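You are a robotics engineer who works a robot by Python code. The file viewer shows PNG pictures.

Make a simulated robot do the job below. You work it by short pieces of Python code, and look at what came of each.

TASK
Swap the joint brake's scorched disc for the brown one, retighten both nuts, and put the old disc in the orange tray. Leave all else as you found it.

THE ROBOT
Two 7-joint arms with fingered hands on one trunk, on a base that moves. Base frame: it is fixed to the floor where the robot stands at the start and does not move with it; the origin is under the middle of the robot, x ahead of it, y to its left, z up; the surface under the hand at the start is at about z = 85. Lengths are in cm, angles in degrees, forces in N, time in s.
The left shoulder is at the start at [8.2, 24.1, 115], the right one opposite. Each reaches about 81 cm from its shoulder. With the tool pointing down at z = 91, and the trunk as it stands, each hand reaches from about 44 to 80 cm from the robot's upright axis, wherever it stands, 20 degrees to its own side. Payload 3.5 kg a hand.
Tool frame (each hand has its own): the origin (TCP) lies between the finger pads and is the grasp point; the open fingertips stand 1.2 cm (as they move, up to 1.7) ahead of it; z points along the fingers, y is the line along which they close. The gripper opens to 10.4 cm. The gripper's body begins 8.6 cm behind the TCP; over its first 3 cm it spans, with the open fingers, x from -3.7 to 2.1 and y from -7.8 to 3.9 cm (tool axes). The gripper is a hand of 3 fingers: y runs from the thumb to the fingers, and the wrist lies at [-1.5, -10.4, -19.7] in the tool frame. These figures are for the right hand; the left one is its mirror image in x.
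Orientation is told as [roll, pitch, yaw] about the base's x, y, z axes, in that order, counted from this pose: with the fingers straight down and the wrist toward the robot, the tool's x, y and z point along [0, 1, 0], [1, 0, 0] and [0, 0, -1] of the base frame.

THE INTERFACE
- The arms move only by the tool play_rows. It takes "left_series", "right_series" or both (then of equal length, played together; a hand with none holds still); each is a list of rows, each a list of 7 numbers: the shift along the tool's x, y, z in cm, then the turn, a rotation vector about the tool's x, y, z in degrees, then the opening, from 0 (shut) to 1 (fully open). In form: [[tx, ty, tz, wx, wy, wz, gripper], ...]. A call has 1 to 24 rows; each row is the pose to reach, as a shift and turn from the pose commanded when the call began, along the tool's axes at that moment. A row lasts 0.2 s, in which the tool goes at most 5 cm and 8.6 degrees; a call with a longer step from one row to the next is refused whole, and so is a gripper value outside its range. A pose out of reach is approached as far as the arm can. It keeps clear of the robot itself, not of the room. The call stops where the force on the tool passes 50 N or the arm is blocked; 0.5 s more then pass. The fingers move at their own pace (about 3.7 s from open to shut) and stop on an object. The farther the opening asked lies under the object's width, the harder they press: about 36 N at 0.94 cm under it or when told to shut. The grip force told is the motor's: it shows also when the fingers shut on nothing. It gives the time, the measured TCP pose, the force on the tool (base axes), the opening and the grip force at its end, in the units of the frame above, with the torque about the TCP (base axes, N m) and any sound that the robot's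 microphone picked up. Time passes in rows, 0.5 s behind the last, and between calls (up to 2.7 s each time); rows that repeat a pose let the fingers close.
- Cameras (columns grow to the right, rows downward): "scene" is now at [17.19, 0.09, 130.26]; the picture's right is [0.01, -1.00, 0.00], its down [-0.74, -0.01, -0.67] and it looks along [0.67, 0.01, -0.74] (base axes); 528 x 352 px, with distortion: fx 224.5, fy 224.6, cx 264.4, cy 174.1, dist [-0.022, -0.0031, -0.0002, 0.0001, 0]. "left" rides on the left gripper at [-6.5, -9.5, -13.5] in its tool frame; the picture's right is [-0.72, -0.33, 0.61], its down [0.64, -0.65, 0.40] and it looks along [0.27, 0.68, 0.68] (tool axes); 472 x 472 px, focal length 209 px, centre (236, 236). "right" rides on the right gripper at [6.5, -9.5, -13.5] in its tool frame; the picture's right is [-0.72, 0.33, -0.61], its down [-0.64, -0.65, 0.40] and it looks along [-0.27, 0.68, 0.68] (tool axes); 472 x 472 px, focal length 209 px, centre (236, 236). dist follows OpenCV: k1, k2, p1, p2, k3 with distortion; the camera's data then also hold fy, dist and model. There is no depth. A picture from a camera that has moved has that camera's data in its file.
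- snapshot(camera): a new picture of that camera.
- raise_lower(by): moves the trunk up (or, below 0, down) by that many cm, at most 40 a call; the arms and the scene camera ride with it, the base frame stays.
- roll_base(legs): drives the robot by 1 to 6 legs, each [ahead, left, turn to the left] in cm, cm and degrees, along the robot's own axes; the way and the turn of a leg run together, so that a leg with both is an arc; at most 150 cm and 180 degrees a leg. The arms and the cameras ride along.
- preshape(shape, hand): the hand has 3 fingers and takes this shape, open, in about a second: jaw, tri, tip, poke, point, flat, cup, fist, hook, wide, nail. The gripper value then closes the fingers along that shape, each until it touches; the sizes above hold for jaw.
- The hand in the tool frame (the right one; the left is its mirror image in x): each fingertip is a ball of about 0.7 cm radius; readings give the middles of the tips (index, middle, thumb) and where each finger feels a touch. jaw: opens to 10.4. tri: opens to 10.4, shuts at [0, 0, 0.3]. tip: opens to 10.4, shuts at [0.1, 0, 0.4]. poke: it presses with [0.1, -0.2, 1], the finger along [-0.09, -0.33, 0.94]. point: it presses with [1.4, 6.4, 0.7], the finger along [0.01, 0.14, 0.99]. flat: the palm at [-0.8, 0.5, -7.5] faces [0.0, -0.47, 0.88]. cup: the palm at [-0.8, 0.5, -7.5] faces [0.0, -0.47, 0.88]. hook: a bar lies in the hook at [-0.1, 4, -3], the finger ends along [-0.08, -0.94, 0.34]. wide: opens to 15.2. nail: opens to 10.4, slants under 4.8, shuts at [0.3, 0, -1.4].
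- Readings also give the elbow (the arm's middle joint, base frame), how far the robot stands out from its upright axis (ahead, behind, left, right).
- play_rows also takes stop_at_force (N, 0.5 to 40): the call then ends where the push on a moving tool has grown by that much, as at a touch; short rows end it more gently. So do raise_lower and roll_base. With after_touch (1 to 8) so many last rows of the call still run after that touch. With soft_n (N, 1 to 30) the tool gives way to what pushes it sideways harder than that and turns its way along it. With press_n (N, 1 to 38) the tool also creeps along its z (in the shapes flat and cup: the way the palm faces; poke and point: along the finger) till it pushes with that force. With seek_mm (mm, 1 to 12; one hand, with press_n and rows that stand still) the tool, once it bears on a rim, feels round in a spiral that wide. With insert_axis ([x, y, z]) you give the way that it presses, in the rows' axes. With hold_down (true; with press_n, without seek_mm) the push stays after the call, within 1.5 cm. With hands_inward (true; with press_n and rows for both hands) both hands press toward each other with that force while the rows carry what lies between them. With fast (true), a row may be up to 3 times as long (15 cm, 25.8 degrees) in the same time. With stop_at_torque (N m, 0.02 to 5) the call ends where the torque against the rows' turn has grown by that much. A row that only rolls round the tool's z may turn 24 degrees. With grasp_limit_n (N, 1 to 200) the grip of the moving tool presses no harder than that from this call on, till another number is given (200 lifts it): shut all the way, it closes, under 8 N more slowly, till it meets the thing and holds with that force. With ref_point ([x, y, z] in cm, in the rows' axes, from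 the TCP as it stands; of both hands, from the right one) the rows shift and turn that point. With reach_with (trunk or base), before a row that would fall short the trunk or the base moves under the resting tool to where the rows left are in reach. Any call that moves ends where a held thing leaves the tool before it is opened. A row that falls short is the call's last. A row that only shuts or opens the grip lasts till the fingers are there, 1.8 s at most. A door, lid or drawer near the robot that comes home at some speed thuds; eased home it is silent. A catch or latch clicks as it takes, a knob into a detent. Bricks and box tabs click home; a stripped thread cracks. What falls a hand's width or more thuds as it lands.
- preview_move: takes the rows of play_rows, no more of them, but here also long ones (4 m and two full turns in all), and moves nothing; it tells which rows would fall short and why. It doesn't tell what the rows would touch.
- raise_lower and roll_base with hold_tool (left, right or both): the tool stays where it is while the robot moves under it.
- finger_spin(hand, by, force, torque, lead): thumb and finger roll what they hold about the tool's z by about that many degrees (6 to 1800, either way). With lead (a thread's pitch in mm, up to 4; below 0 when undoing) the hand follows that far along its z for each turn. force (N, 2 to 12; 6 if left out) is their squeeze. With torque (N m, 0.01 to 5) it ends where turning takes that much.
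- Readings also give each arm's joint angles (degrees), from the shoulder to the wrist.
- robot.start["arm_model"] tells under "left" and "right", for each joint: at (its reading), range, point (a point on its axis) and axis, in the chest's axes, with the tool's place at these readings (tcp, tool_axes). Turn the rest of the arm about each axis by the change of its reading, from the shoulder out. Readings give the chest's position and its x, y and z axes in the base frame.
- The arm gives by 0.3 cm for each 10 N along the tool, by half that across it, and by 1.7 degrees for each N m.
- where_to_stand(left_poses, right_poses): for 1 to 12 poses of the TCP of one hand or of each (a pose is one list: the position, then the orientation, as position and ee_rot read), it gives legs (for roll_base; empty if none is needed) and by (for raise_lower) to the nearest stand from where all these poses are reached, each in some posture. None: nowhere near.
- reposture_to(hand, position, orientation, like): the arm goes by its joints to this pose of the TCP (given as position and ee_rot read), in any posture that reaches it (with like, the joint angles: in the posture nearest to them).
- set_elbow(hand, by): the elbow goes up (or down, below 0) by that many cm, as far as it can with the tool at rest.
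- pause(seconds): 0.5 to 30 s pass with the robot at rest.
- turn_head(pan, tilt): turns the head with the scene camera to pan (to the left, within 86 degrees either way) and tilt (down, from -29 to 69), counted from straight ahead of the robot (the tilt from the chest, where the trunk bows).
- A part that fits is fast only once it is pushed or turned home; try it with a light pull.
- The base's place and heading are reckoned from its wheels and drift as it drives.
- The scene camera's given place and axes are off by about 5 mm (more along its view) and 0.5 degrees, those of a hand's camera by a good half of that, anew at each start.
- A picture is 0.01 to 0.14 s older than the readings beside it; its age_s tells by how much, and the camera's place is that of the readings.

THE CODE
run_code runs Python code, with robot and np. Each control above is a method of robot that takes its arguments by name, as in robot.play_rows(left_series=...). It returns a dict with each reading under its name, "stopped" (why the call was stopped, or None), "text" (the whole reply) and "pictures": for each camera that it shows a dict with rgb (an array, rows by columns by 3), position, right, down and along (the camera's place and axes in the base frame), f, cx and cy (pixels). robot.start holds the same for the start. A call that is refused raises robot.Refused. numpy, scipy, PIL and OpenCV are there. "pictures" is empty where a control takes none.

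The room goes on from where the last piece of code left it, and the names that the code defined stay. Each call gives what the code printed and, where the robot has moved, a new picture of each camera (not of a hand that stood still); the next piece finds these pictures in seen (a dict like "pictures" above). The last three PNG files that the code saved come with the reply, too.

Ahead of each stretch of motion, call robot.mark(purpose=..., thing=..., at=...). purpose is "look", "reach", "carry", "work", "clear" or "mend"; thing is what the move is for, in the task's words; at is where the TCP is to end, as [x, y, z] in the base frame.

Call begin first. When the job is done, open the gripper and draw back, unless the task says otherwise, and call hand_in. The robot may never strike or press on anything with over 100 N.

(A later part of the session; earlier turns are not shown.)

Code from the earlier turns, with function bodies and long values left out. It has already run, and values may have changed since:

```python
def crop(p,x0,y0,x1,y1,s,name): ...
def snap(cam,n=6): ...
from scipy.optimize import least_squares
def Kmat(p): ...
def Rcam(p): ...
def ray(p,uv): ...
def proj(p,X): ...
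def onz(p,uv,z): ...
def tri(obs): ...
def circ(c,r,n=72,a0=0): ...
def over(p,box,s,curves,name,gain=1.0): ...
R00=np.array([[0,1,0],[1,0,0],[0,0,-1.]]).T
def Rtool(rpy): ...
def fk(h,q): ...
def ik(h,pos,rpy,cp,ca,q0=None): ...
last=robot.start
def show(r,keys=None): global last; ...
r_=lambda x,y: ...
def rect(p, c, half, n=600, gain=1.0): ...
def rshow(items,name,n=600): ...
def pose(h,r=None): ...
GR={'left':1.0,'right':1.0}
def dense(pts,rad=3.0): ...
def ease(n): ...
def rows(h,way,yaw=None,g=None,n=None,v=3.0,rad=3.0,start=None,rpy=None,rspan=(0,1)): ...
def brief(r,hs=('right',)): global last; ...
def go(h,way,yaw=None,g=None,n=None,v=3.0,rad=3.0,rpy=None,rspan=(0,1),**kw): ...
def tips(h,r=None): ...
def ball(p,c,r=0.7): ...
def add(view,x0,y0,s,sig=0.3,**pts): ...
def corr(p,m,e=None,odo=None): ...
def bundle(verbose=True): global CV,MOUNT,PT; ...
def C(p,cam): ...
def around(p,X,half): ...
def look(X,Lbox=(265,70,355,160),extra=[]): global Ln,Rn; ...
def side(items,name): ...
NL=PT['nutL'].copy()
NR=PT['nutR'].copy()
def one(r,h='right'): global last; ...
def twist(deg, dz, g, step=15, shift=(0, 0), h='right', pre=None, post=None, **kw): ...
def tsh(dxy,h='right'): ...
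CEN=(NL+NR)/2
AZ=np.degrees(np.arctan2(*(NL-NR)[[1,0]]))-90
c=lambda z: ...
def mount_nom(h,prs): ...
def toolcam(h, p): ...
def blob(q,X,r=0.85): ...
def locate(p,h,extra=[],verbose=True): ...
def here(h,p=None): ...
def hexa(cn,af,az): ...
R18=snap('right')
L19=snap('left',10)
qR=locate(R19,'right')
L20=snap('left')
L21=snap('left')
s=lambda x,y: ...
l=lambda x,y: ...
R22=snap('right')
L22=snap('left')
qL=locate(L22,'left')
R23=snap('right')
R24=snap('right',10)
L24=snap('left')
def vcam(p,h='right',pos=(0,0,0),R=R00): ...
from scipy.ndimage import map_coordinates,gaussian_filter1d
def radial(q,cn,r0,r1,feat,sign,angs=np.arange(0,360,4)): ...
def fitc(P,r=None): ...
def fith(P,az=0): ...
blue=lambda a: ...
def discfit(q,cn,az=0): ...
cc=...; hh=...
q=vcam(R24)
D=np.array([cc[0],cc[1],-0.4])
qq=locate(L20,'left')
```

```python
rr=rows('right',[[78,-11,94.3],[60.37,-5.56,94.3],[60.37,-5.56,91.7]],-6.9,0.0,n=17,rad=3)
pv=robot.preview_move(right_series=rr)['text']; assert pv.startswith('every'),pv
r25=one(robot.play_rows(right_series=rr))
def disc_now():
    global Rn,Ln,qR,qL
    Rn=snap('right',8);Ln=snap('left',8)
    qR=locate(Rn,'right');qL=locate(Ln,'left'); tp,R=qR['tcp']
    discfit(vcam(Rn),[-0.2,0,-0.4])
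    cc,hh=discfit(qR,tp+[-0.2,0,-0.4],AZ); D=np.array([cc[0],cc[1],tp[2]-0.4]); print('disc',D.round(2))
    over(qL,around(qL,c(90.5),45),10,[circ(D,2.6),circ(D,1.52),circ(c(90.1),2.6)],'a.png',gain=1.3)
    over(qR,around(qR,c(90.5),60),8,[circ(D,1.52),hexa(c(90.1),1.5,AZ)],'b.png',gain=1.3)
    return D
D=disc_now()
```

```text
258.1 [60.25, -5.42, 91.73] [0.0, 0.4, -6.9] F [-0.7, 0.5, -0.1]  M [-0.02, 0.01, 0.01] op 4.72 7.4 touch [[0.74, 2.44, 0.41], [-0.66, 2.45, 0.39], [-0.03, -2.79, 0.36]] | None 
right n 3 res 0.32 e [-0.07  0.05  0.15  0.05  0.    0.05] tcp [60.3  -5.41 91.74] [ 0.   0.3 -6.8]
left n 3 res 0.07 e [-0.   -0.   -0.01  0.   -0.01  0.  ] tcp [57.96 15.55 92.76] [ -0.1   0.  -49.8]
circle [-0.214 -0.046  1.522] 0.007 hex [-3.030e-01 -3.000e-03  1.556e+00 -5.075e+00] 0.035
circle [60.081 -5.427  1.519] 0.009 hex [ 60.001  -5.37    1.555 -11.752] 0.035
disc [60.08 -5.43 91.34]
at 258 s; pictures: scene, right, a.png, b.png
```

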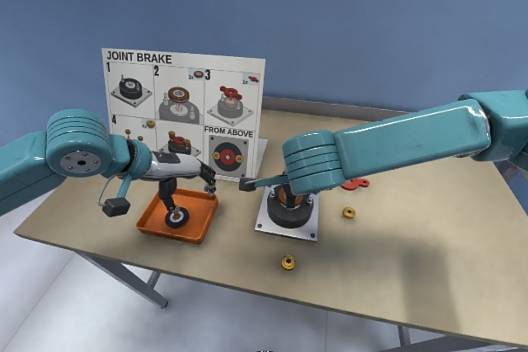

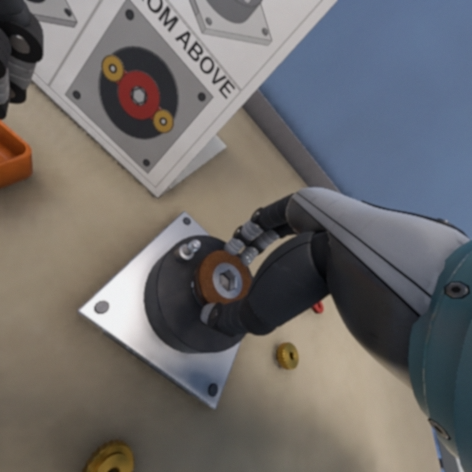

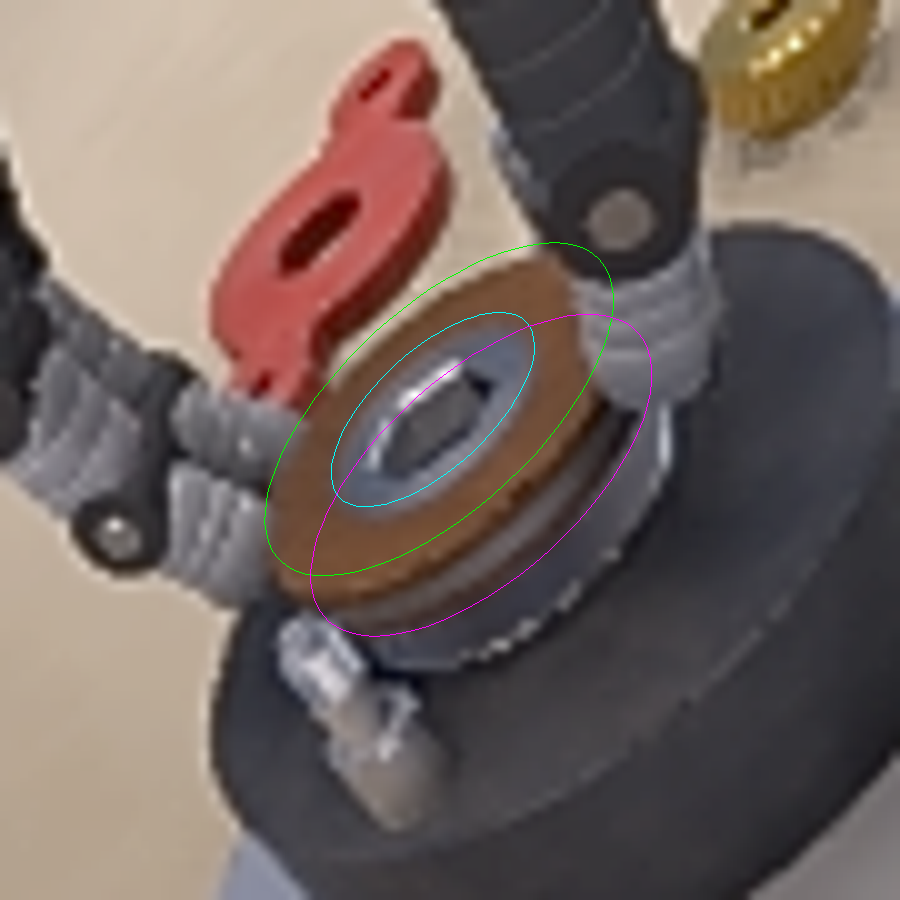

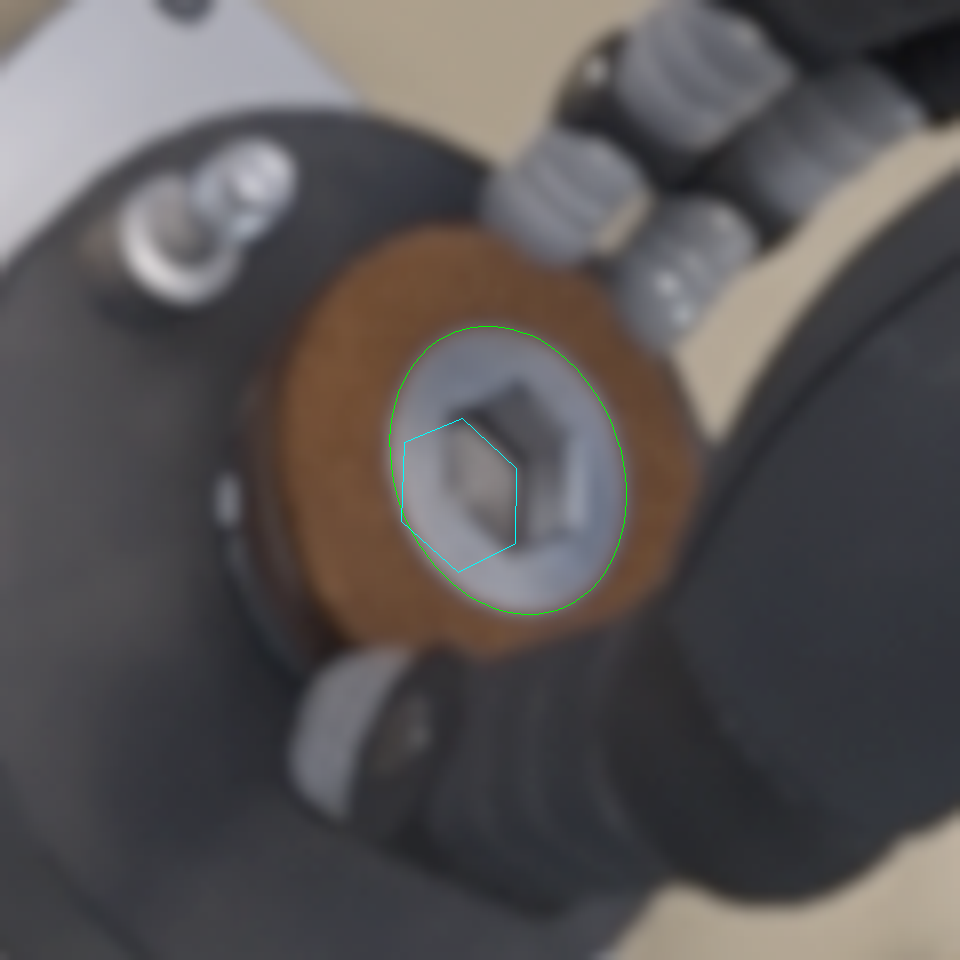

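```python
def tri_circle(qs,X,r0,r1,feat,sign,angs=None):
    X=np.array(X,float)
    for it in range(3):
        ob=[]
        for i,q in enumerate(qs):
            cc,e=fitc(radial(q,X,r0,r1,feat,sign) if angs is None else radial(q,X,r0,r1,feat,sign,angs[i])); ob.append((q,proj(q,[cc[0],cc[1],X[2]])[0]))
            if it==2: print('  ',cc,e)
        X,res=tri(ob)
    print(X,res); return X
D=tri_circle([qR,qL],D-[0,0,.15],1.25,1.85,blue,-1)
rshow([(qL,D,3,[circ(D,1.52),circ(D,2.6)]),(qR,D,3,[circ(D,1.52),circ(D,2.6)]),(qR,c(90.1),2,[hexa(c(90.1),1.42,AZ)])],'a.png')
```

```text
[60.225 -5.558  1.545] 0.008
   [60.212 -5.559  1.509] 0.024
[60.22 -5.56 91.1 ] [array([-0. ,  0.1]), array([-0.,  0.])]
at 258 s; pictures: a.png
```

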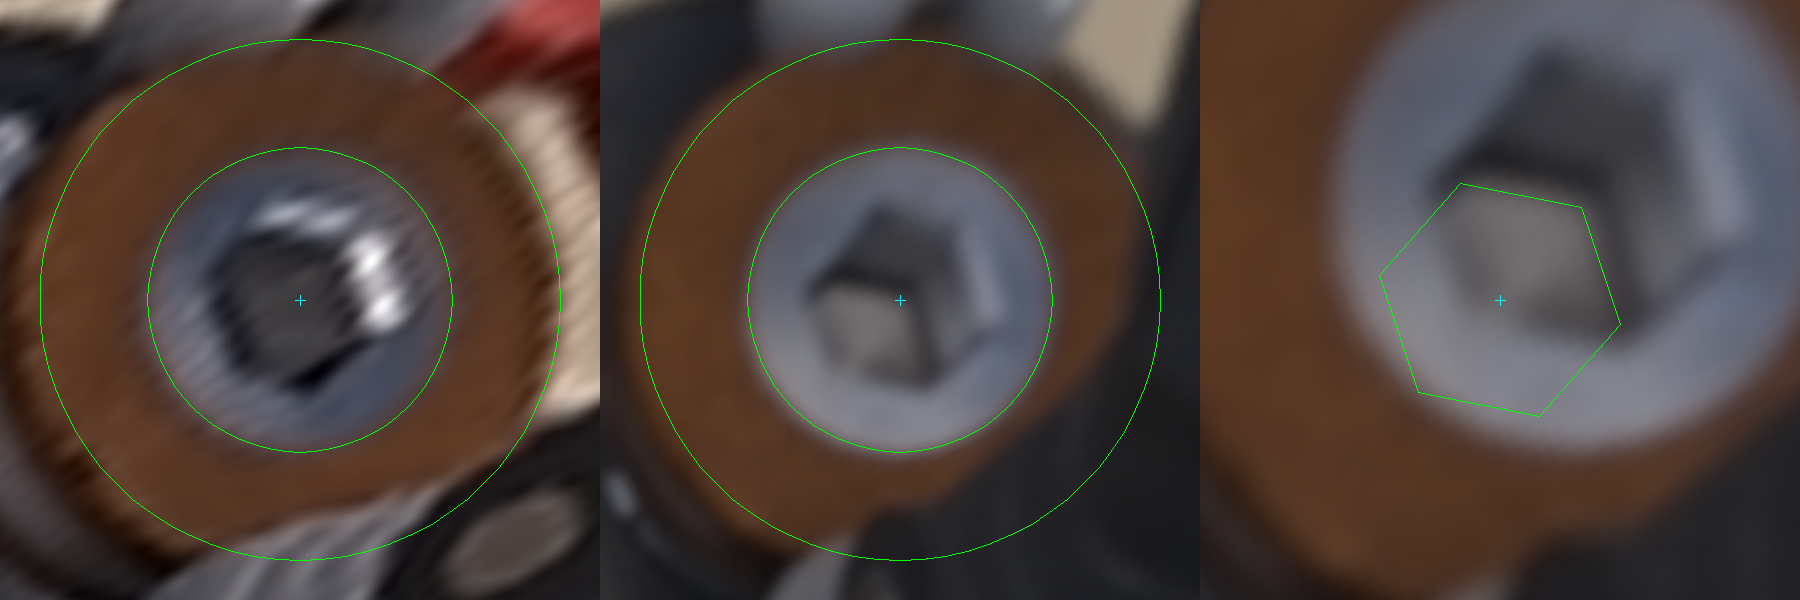

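```python
def lower(dxy,dz,n,f=2.0,h='right',dyaw=0,**kw):
    _,R=pose(h); rr=[]
    for i in range(1,n+1):
        k=min(1,i/2); rr.append([float(x) for x in np.r_[R.T@np.array([dxy[0]*k,dxy[1]*k,-dz*i/n]),0,0,-dyaw*k,GR[h]]])
    return one(robot.play_rows(**{h+'_series':rr},stop_at_force=f,**kw),h)
r26=lower((0.0,-0.06),1.35,14)
D=disc_now(); D=tri_circle([qR,qL],D-[0,0,.15],1.25,1.85,blue,-1)
```

```text
259.4 [60.43, -5.59, 91.49] [0.0, 0.4, -6.9] F [-0.7, 0.3, -0.3]  M [-0.03, 0.01, 0.03] op 4.74 6.9 touch [[0.71, 2.37, 0.44], [-0.66, 2.43, 0.44], [0.07, -2.79, 0.29]] | stopped in row 4 (right hand): the force on the tool changed by as much as was asked; the commanded pose now lies on the row's line, as far along as the tool got 
right n 3 res 0.3 e [-0.01  0.03  0.13 -0.02  0.    0.08] tcp [60.38 -5.55 91.49] [-0.1  0.4 -6.9]
left n 2 res 0.04 e [-0.    0.01 -0.    0.   -0.   -0.01] tcp [57.95 15.55 92.77] [ -0.1   0.  -49.8]
circle [-0.236 -0.022  1.519] 0.01 hex [-0.315  0.009  1.592 -4.995] 0.031
circle [60.141 -5.546  1.517] 0.009 hex [ 60.068  -5.506   1.591 -12.042] 0.032
disc [60.14 -5.55 91.09]
   [60.272 -5.665  1.54 ] 0.009
   [60.25  -5.662  1.488] 0.03
[60.26 -5.66 90.88] [array([-0. ,  0.1]), array([-0.1,  0. ])]
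at 259 s; pictures: scene, a.png, b.png
```

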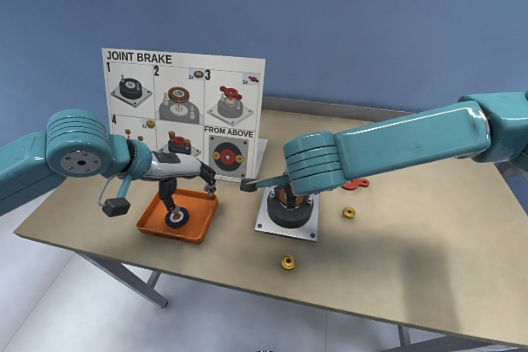

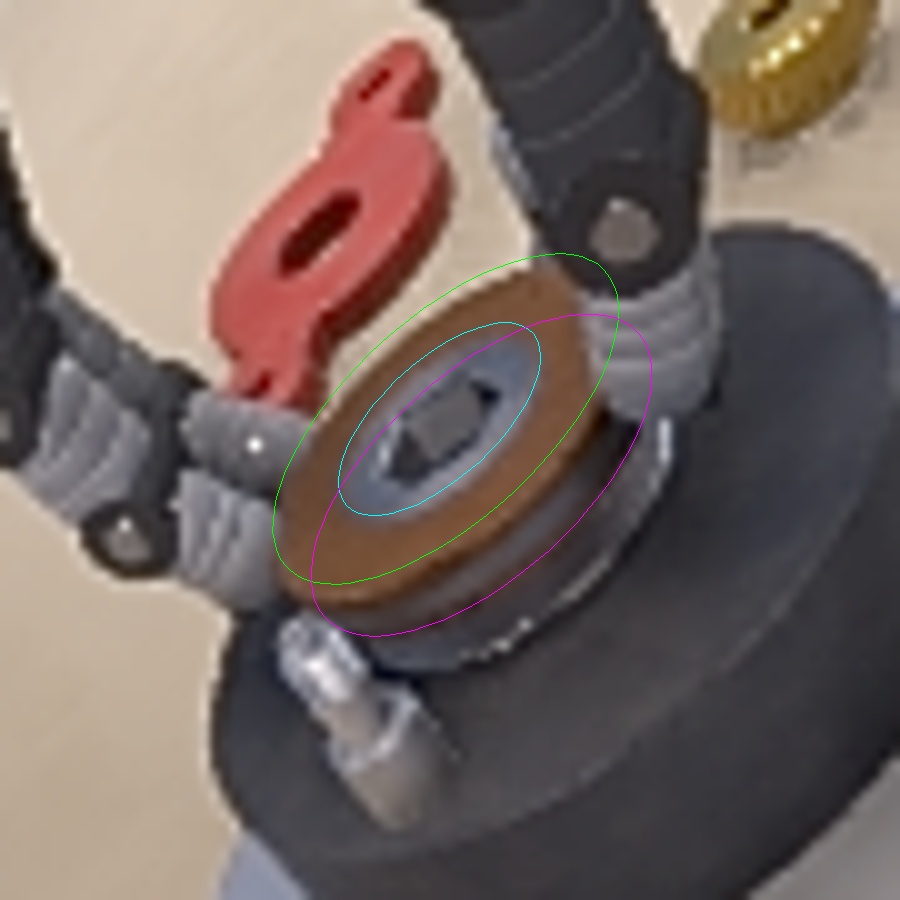

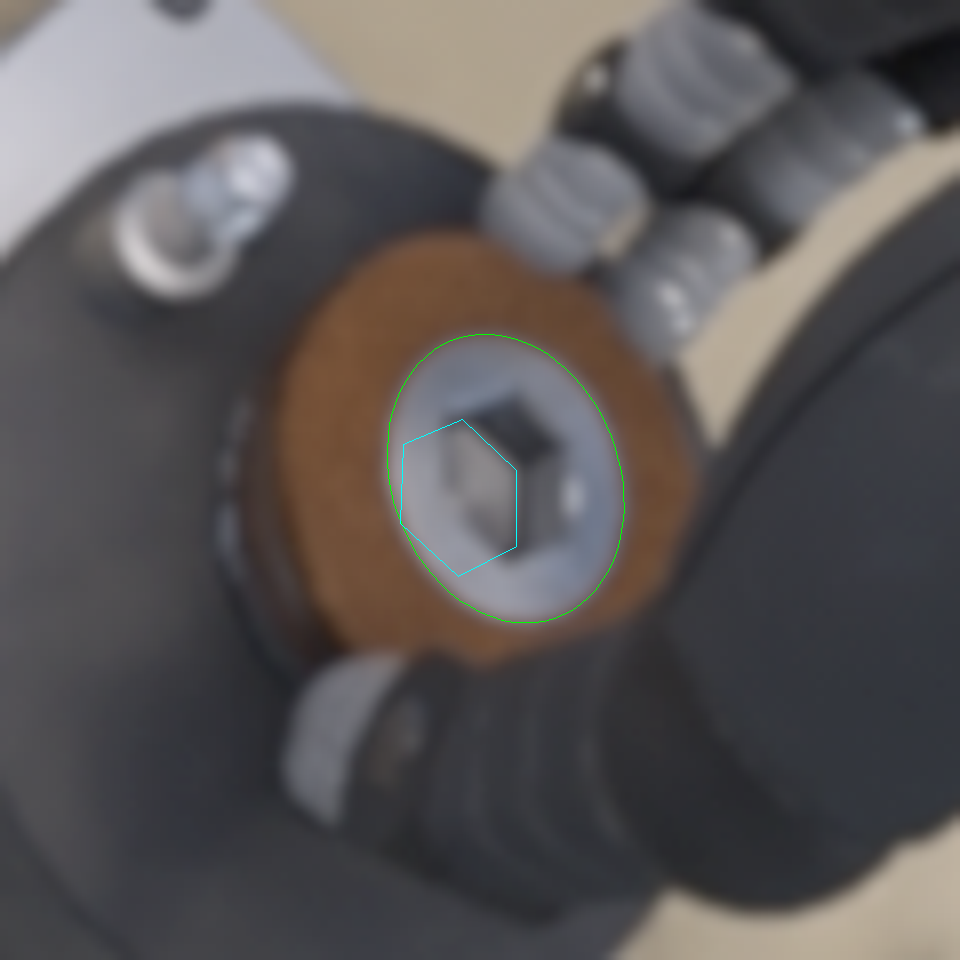

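```python
_,R=pose('right'); rr=[[*map(float,R.T@np.array([-0.1*k,0.07*k,z])),0,0,0,0] for k,z in [(0.6,0.04),(1,0.04)]+[(1,-0.1*i) for i in range(0,11)]]
r27=one(robot.play_rows(right_series=rr,stop_at_force=2.5))
D=disc_now(); D=tri_circle([qR,qL],D-[0,0,.15],1.25,1.85,blue,-1)
```

```text
262.7 [60.31, -5.39, 90.63] [0.0, 0.4, -6.9] F [-1.0, 0.4, 1.1]  M [0.01, -0.05, 0.01] op 4.75 7.4 touch [[0.68, 2.41, 0.4], [-0.66, 2.51, 0.45], [0.05, -2.82, 0.29]] | stopped in row 13 (right hand): the force on the tool changed by as much as was asked; the commanded pose now lies on the row's line, as far along as the tool got 
right n 3 res 0.32 e [ 0.01  0.11  0.11 -0.04  0.04  0.07] tcp [60.27 -5.51 90.75] [-0.   0.3 -6.8]
left n 2 res 0.02 e [-0.    0.01  0.   -0.   -0.   -0.  ] tcp [57.96 15.56 92.76] [ -0.1   0.  -49.8]
circle [-0.214 -0.06   1.528] 0.012 hex [-0.263 -0.01   1.715 -4.278] 0.02
circle [60.049 -5.541  1.526] 0.009 hex [ 60.008  -5.485   1.712 -11.38 ] 0.019
disc [60.05 -5.54 90.35]
   [60.186 -5.668  1.55 ] 0.008
   [60.179 -5.664  1.503] 0.024
[60.18 -5.67 90.12] [array([-0.,  0.]), array([-0.,  0.])]
at 263 s; pictures: scene, right, a.png, b.png
```

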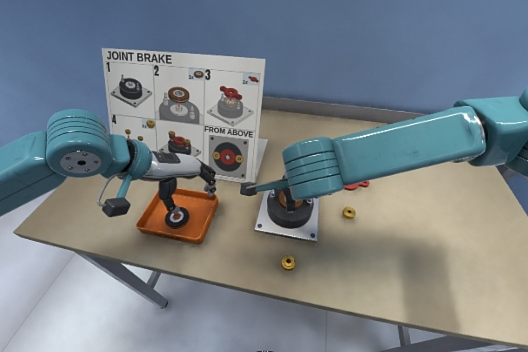

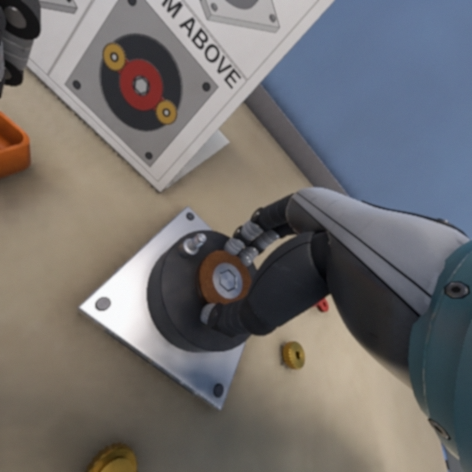

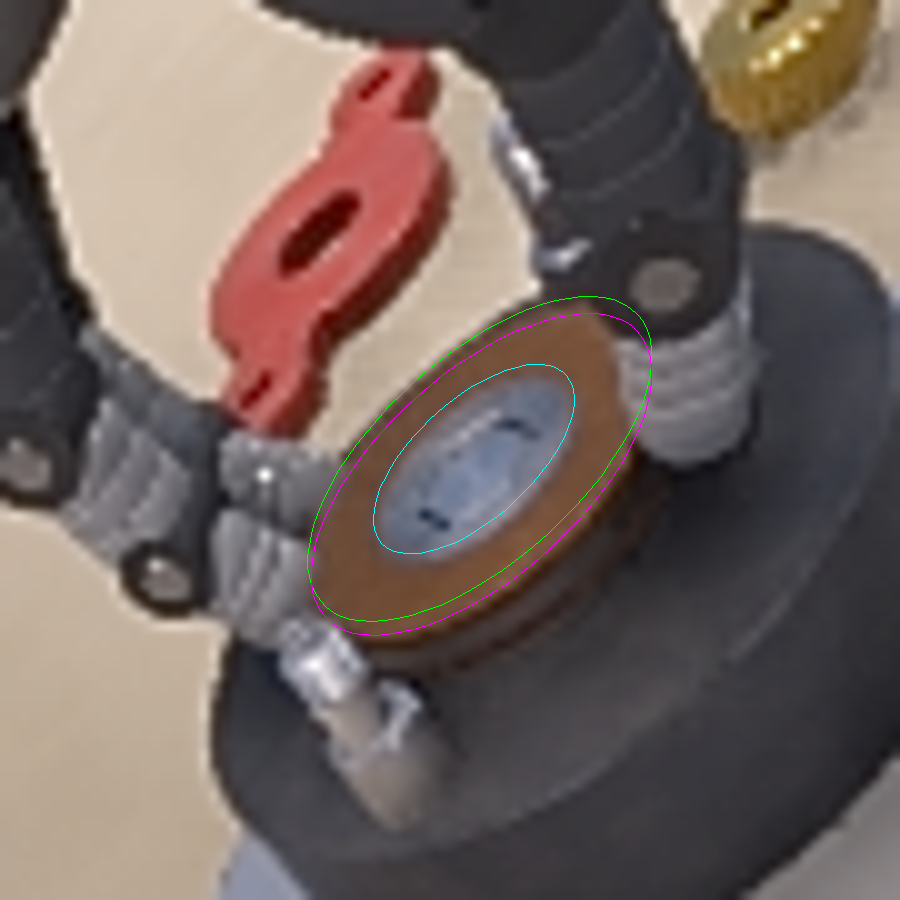

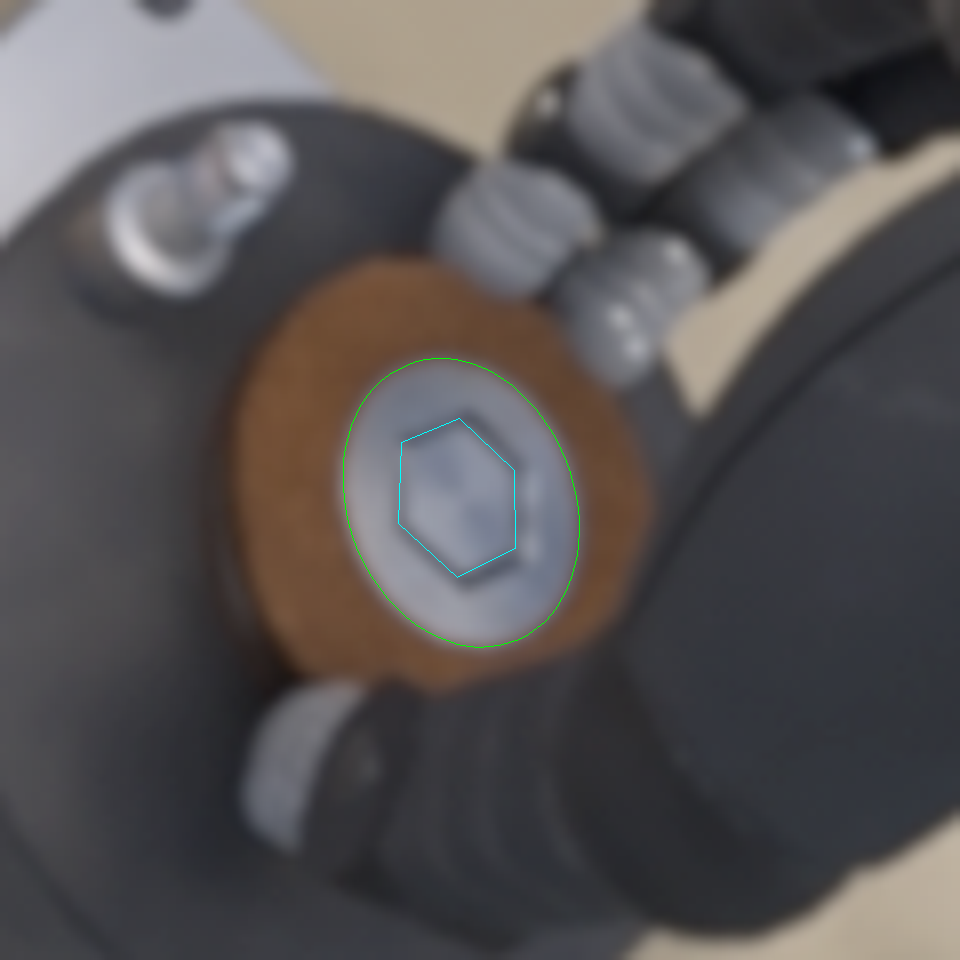

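```python
def plate_curves(cn,az):
    u=np.array([-np.sin(np.radians(az)),np.cos(np.radians(az)),0]); cn=np.array(cn,float)
    return [circ(cn,2.8),circ(cn,1.0),circ(cn+4.2*u,0.42),circ(cn-4.2*u,0.42),circ(cn+4.2*u,1.2),circ(cn-4.2*u,1.2)]
red=lambda a:a[...,0]-a[...,1]
def platefit(q,cn,az,ears=(1,-1)):
    u=np.array([-np.sin(np.radians(az)),np.cos(np.radians(az)),0]); cn=np.array(cn,float); out={}
    for k in (0,)+tuple(ears):
        X=cn+4.2*k*u
        for it in range(3):
            cc,e=fitc(radial(q,X,*((0.5,1.5) if k==0 else (0.1,0.85)),red,1)); X=np.array([cc[0],cc[1],X[2]])
        out[k]=X; print('  ',k,cc,e)
    d=out.get(1,out[0])-out.get(-1,out[0]); a=np.degrees(np.arctan2(d[1],d[0]))-90; print('  az',a.round(2),'len',np.linalg.norm(d).round(2)); return out,a
PL=np.array([69.3,-22,85.72])
q1=locate(L21,'left');q2=locate(R18,'right');q3=locate(L22,'left')
platefit(q1,PL,AZ);platefit(q2,PL,AZ,(1,));
rshow([(q,PL,6,plate_curves(PL,AZ)) for q in (q1,q2,q3)],'a.png')
```

```text
left n 3 res 0.12 e [ 0.   -0.07  0.05 -0.05 -0.01  0.01] tcp [60.33 -5.59 94.46] [  0.3   0.1 -21.9]
right n 1 res 0.05 e [ 0.07  0.04  0.02 -0.03 -0.   -0.02] tcp [ 69.44 -22.11  86.18] [ -0.4   0.1 -11.2]
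left n 3 res 0.07 e [-0.   -0.01 -0.02  0.01 -0.01  0.  ] tcp [57.94 15.53 92.76] [ -0.1   0.  -49.8]
   0 [ 69.073 -21.917   1.009] 0.012
   1 [ 69.631 -17.791   0.351] 0.014
   -1 [ 68.491 -26.087   0.31 ] 0.029
  az -7.82 len 8.37
   0 [ 69.118 -21.947   1.014] 0.019
   1 [ 69.713 -17.828   0.401] 0.01
  az -8.22 len 4.16
at 263 s; pictures: a.png
```

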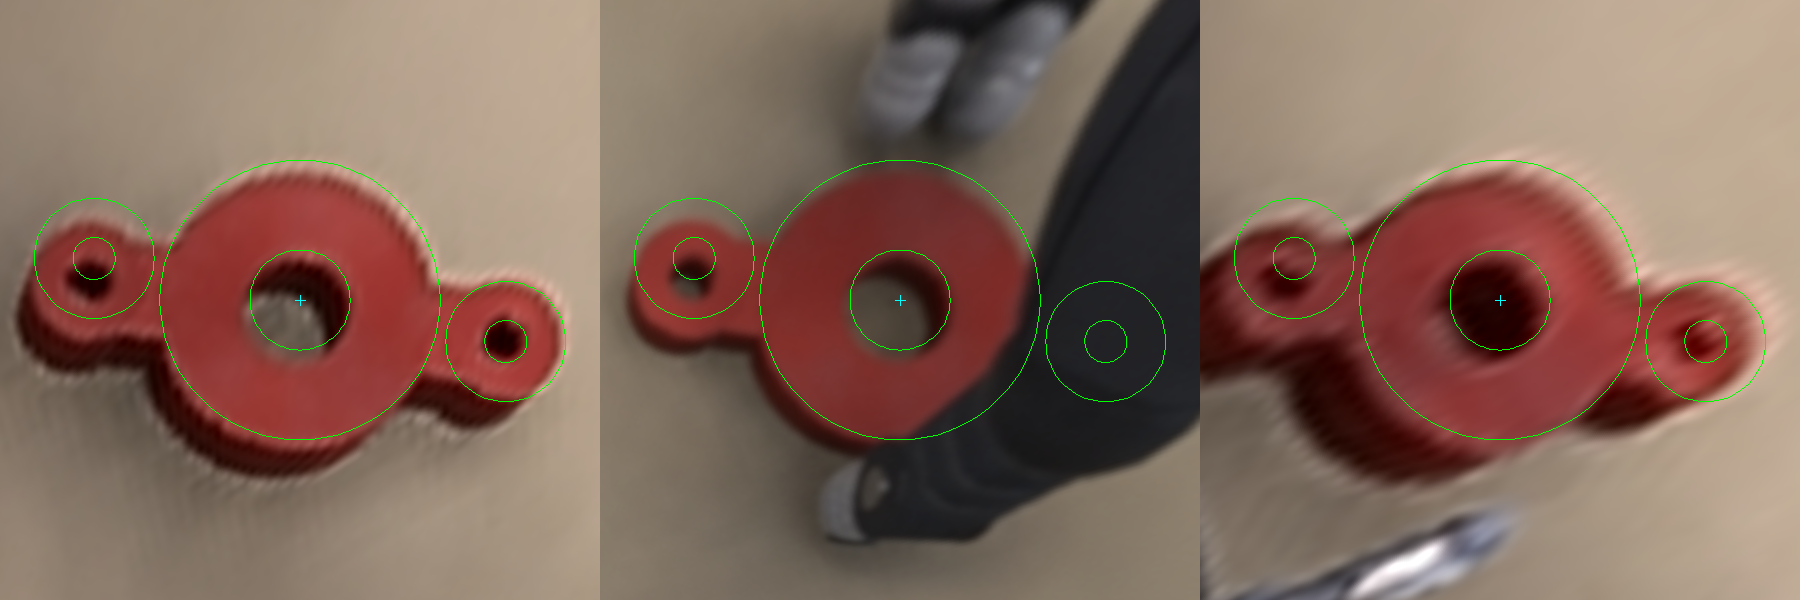

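```python
robot.mark(purpose='clear',thing='brown disc',at=[60.3,-5.5,90.7])
one(robot.play_rows(right_series=[[0,0,0,0,0,0,0.6]]))
robot.mark(purpose='reach',thing='red plate',at=[69.25,-21.93,86.2])
st=here('right'); p=st[0]
rr=rows('right',[[p[0],p[1],95.2],[69.25,-21.93,94],[69.25,-21.93,86.6]],-8,0.64,n=13,rad=3,start=st)
one(robot.play_rows(right_series=rr))
q=locate(snap('right'),'right'); o,a=platefit(q,[69.1,-21.93,85.72],-8,(1,)); off=o[0]+[0.15,-0.02,0]-q['tcp'][0]; print(off)
assert np.linalg.norm(off[:2])<0.4
lower(off[:2],0.8,8,f=1.5)
one(robot.play_rows(right_series=[[0,0,0,0,0,0,0.0]]*5,grasp_limit_n=8,press_n=2)); GR['right']=0
print(last['right_fingertips']); R28=snap('right')
t=last.get('right_touch')
if t and all(x is not None for x in t) and 4.5<last['right_opening']<5.7:
    robot.mark(purpose='carry',thing='red plate',at=[60.3,-5.55,91.4])
    r29=one(robot.play_rows(right_series=[[0,0,-1.5*e,0,0,0,0] for e in ease(4)])); print(last['right_fingertips'])
R29=snap('right',8)
for p in (R28,R29): platefit(vcam(p),[-0.15,0,-0.55],0,(1,))
side([(R28,(160,215,270,335),7),(R29,(160,215,270,335),7)],'a.png')
```

```text
263.9 [60.3, -5.41, 90.62] [0.0, 0.4, -6.9] F [0.7, -0.2, 0.1] [-0.04, 0.02, 0.54] M [-0.02, -0.02, -0.02] op 6.17 0.0 touch None | None 
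267.0 [69.1, -21.98, 86.65] [-0.3, -0.6, -8.2] F [-0.8, 0.5, 0.7]  M [0.03, -0.01, -0.01] op 6.65 0.0 touch None | None 
right n 1 res 0.04 e [ 0.08 -0.    0.02 -0.03 -0.02 -0.02] tcp [ 69.21 -22.06  86.63] [-0.2 -0.5 -8.3]
   0 [ 69.107 -21.932   1.018] 0.013
   1 [ 69.68  -17.821   0.383] 0.009
  az -7.93 len 4.15
[ 0.04673199  0.11213732 -0.9056812 ]
268.7 [69.22, -21.96, 86.17] [-0.4, -0.5, -8.3] F [-0.8, 0.0, -0.4]  M [0.0, 0.01, 0.0] op 6.73 0.1 touch [None, None, [0.31, -4.71, 1.22]] | stopped in row 6 (right hand): the force on the tool changed by as much as was asked; the commanded pose now lies on the row's line, as far along as the tool got 
271.0 [69.21, -21.95, 86.17] [-0.4, -0.4, -8.3] F [-1.8, -0.6, 2.3] [-1.08, -0.22, 2.0] M [0.03, 0.15, 0.02] op 4.88 7.7 touch [[0.71, 2.32, 0.4], [-0.78, 2.44, 0.48], [0.04, -3.43, 0.49]] | None 
[[0.88, 2.72, 0.35], [-0.93, 2.89, 0.41], [0.04, -3.75, 0.31]]
272.1 [69.29, -21.97, 87.47] [-0.4, -0.5, -8.3] F [-0.3, 0.3, -0.7]  M [0.03, -0.01, -0.02] op 4.85 7.9 touch [[0.75, 2.41, 0.43], [-0.84, 2.4, 0.45], [-0.06, -3.07, 0.3]] | None 
[[0.88, 2.72, 0.35], [-0.93, 2.89, 0.41], [-0.15, -3.68, 0.27]]
   0 [-0.39  -0.101  1.022] 0.015
   1 [-0.342  4.091  0.402] 0.012
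  az -0.66 len 4.19
   0 [-0.354 -0.135  0.994] 0.013
   1 [-0.34   4.069  0.38 ] 0.014
  az -0.19 len 4.2
at 272 s; pictures: scene, right, a.png
```

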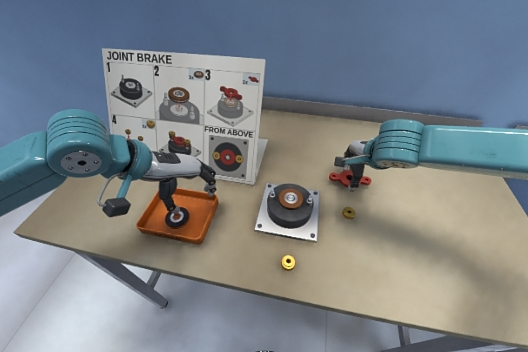

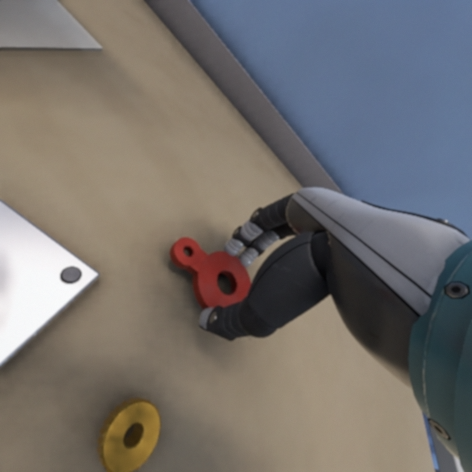

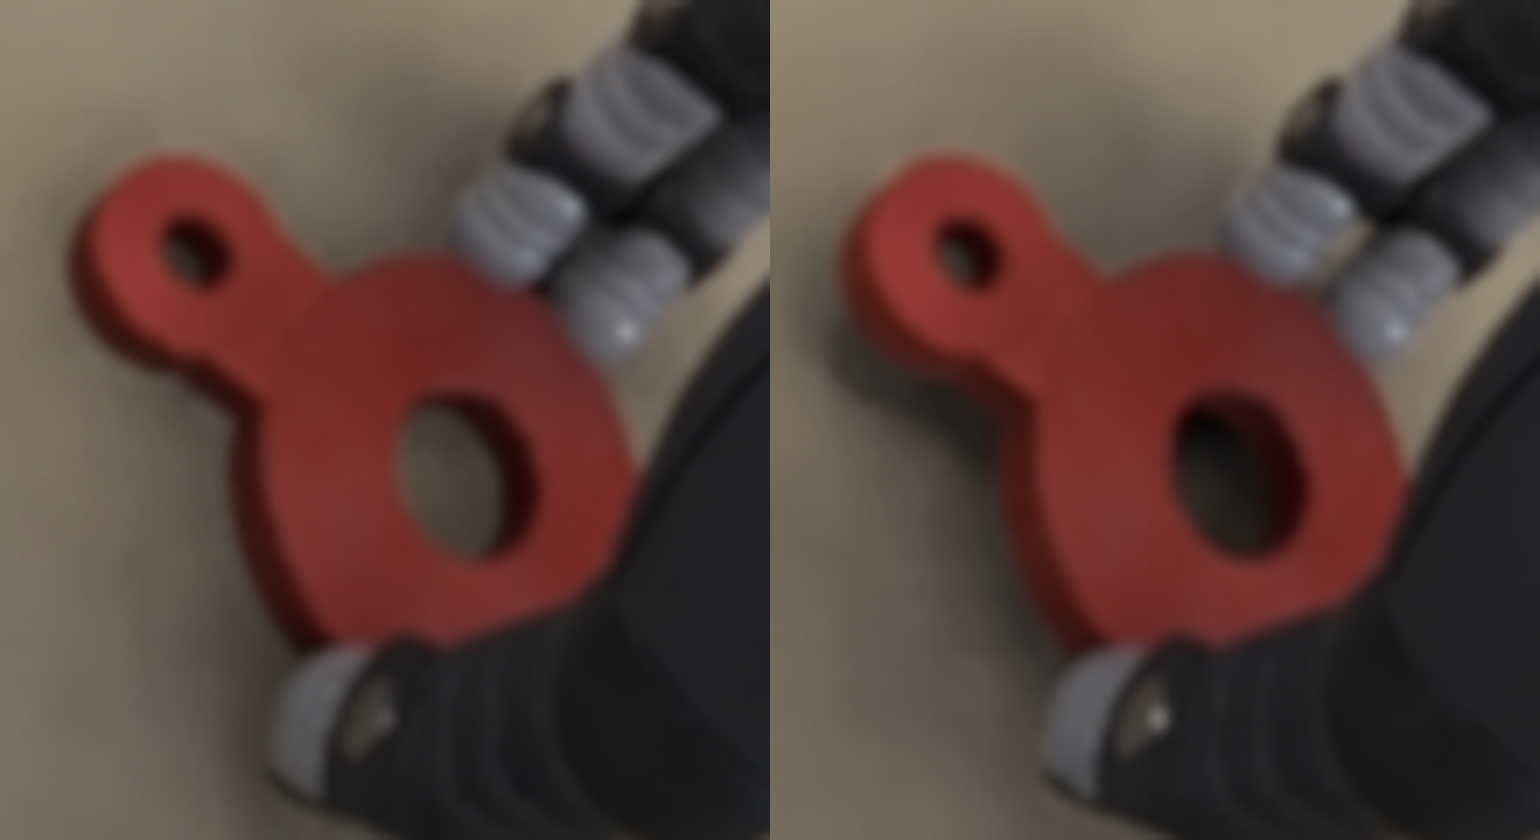

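```python
st=here('right',R29)
rr=rows('right',[[68.5,-20.5,95.2],[60.55,-5.54,95.2],[60.55,-5.54,93.9]],None,0.0,n=15,rad=3,rpy=[-0.3,-0.3,-11.4],start=st)
r30=one(robot.play_rows(right_series=rr))
def plate_now():
    global Rn,Ln,qR,qL
    Rn=snap('right',8);Ln=snap('left',8)
    qR=locate(Rn,'right');qL=locate(Ln,'left'); tp,R=qR['tcp']
    platefit(vcam(Rn),[-0.35,-0.1,-0.55],0,(1,))
    o,a=platefit(qR,tp+[-0.37,-0.05,-0.55],AZ,(1,))
    A=tri_circle([qR,qL],o[0],0.5,1.5,red,1);B=tri_circle([qR,qL],o[1],0.1,0.85,red,1)
    ax=[np.array([[*N[:2],89],[*N[:2],94]]) for N in (NL,NR)]
    over(qL,around(qL,c(91.5),50),10,plate_curves(o[0],a)[:4]+ax,'a.png',gain=1.3)
    over(qR,around(qR,c(92)+[0.4,2,0],55),9,plate_curves(o[0],a)[:3]+ax+[circ([*NL[:2],90.1],0.7),circ([*NL[:2],92.2],0.3)],'b.png',gain=1.3)
    return A,B
A,B=plate_now(); print(CEN,NL)
```

```text
275.4 [60.57, -5.66, 94.1] [0.1, 0.1, -11.2] F [0.9, 0.0, -0.4]  M [0.01, 0.01, 0.01] op 4.85 7.8 touch [[0.69, 2.34, 0.32], [-0.81, 2.38, 0.41], [-0.14, -3.1, 0.34]] | None 
right n 3 res 0.45 e [-0.01  0.13  0.13 -0.02  0.06  0.06] tcp [60.58 -5.63 94.2 ] [  0.1   0.2 -11.3]
left n 2 res 0.02 e [-0.01  0.01 -0.    0.   -0.01 -0.  ] tcp [57.98 15.54 92.75] [ -0.1   0.  -49.8]
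   0 [-0.367 -0.113  0.982] 0.024
   1 [-0.331  4.047  0.396] 0.017
  az -0.5 len 4.16
   0 [60.198 -5.669  0.981] 0.025
   1 [61.054 -1.597  0.395] 0.018
  az -11.87 len 4.16
   [60.277 -5.756  0.992] 0.022
   [60.275 -5.761  1.022] 0.029
[60.27 -5.75 93.51] [array([-0.,  0.]), array([-0.,  0.])]
   [61.067 -1.603  0.397] 0.016
   [61.108 -1.603  0.33 ] 0.016
[61.09 -1.6  93.63] [array([ 0. , -0.2]), array([ 0.1, -0. ])]
[60.16831898 -5.57747684 92.61535211] [61.00292898 -1.45068515 92.61609188]
at 275 s; pictures: scene, right, a.png, b.png
```

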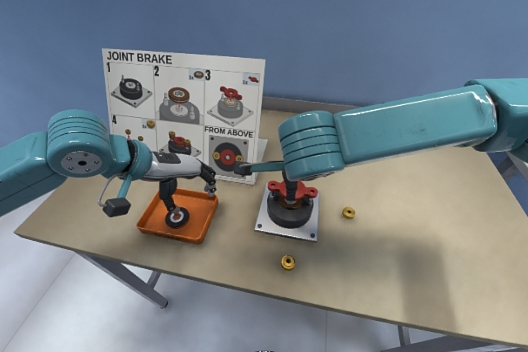

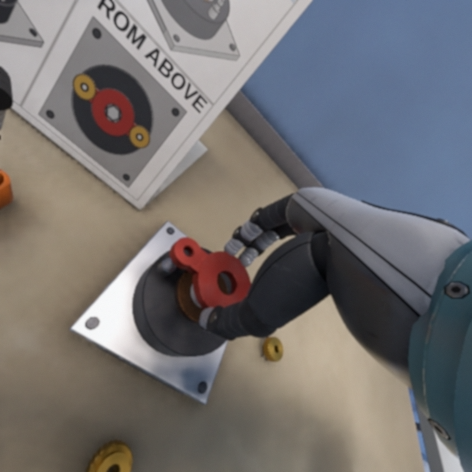

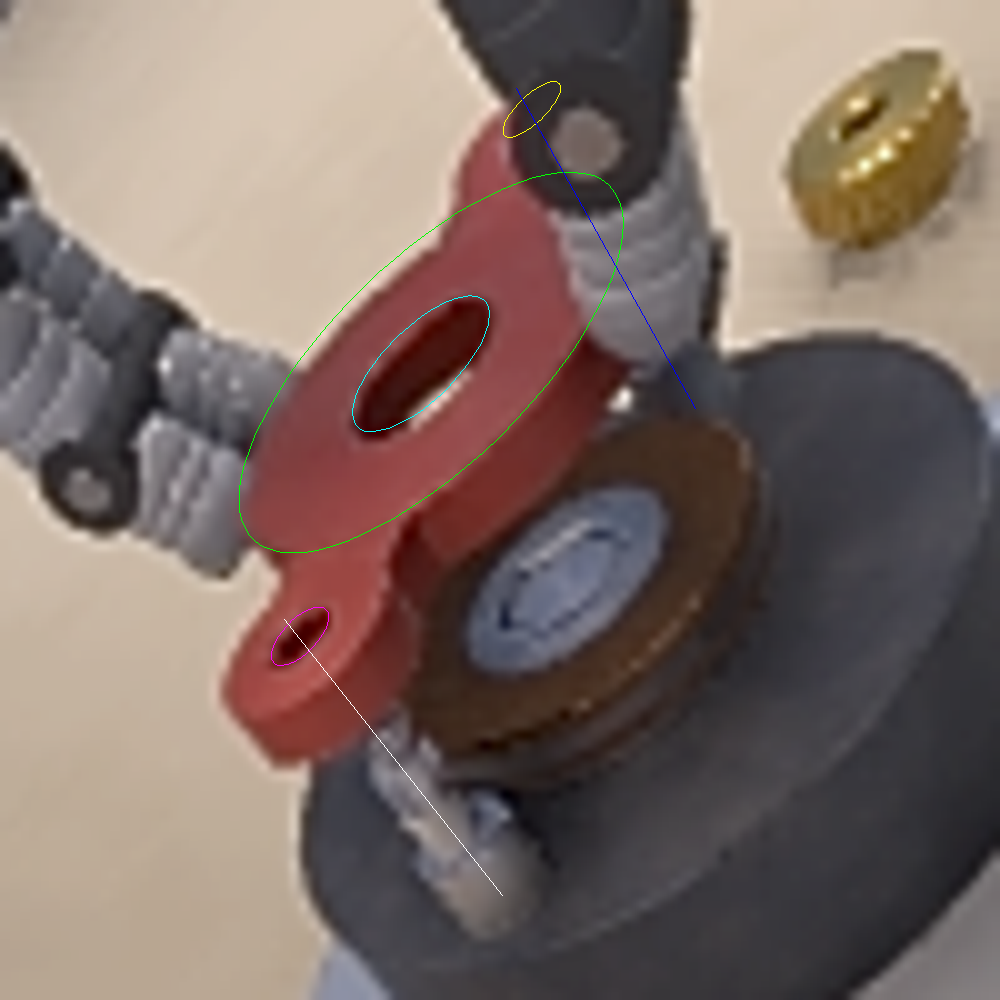

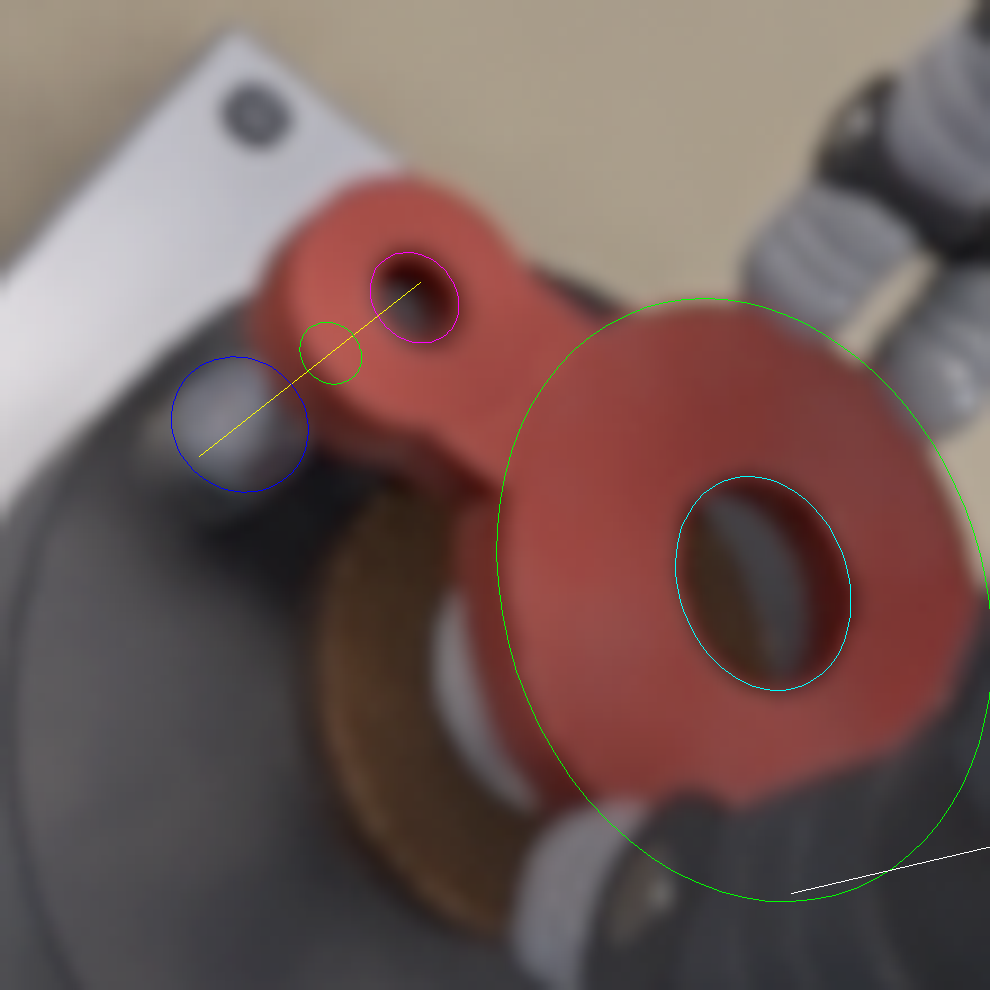

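```python
r31=lower((-0.07,0.13),2.9,18,f=2.5)
A,B=plate_now()
```

```text
279.4 [60.4, -5.39, 91.62] [0.1, 0.1, -11.2] F [0.3, 0.5, 1.2]  M [0.0, 0.0, 0.01] op 4.85 8.0 touch [[0.67, 2.37, 0.43], [-0.74, 2.32, 0.39], [-0.14, -3.23, 0.35]] | stopped in row 17 (right hand): the force on the tool changed by as much as was asked; the commanded pose now lies on the row's line, as far along as the tool got 
right n 3 res 0.33 e [ 0.04  0.01  0.09 -0.   -0.01  0.08] tcp [60.46 -5.46 91.68] [  0.    0.  -11.2]
left n 3 res 0.09 e [-0.    0.   -0.01  0.   -0.02  0.01] tcp [57.96 15.54 92.75] [ -0.1   0.  -49.8]
   0 [-0.381 -0.123  0.999] 0.018
   1 [-0.273  4.005  0.505] 0.024
  az -1.5 len 4.13
   0 [60.06  -5.505  1.001] 0.017
   1 [60.968 -1.476  0.504] 0.025
  az -12.7 len 4.13
   [60.117 -5.566  1.007] 0.013
   [60.121 -5.568  0.979] 0.014
[60.12 -5.56 91.03] [array([ 0., -0.]), array([ 0., -0.])]
   [61.009 -1.496  0.508] 0.027
   [60.985 -1.495  0.526] 0.056
[61.   -1.5  91.07] [array([-0. ,  0.1]), array([-0.1,  0. ])]
at 279 s; pictures: scene, right, a.png, b.png
```

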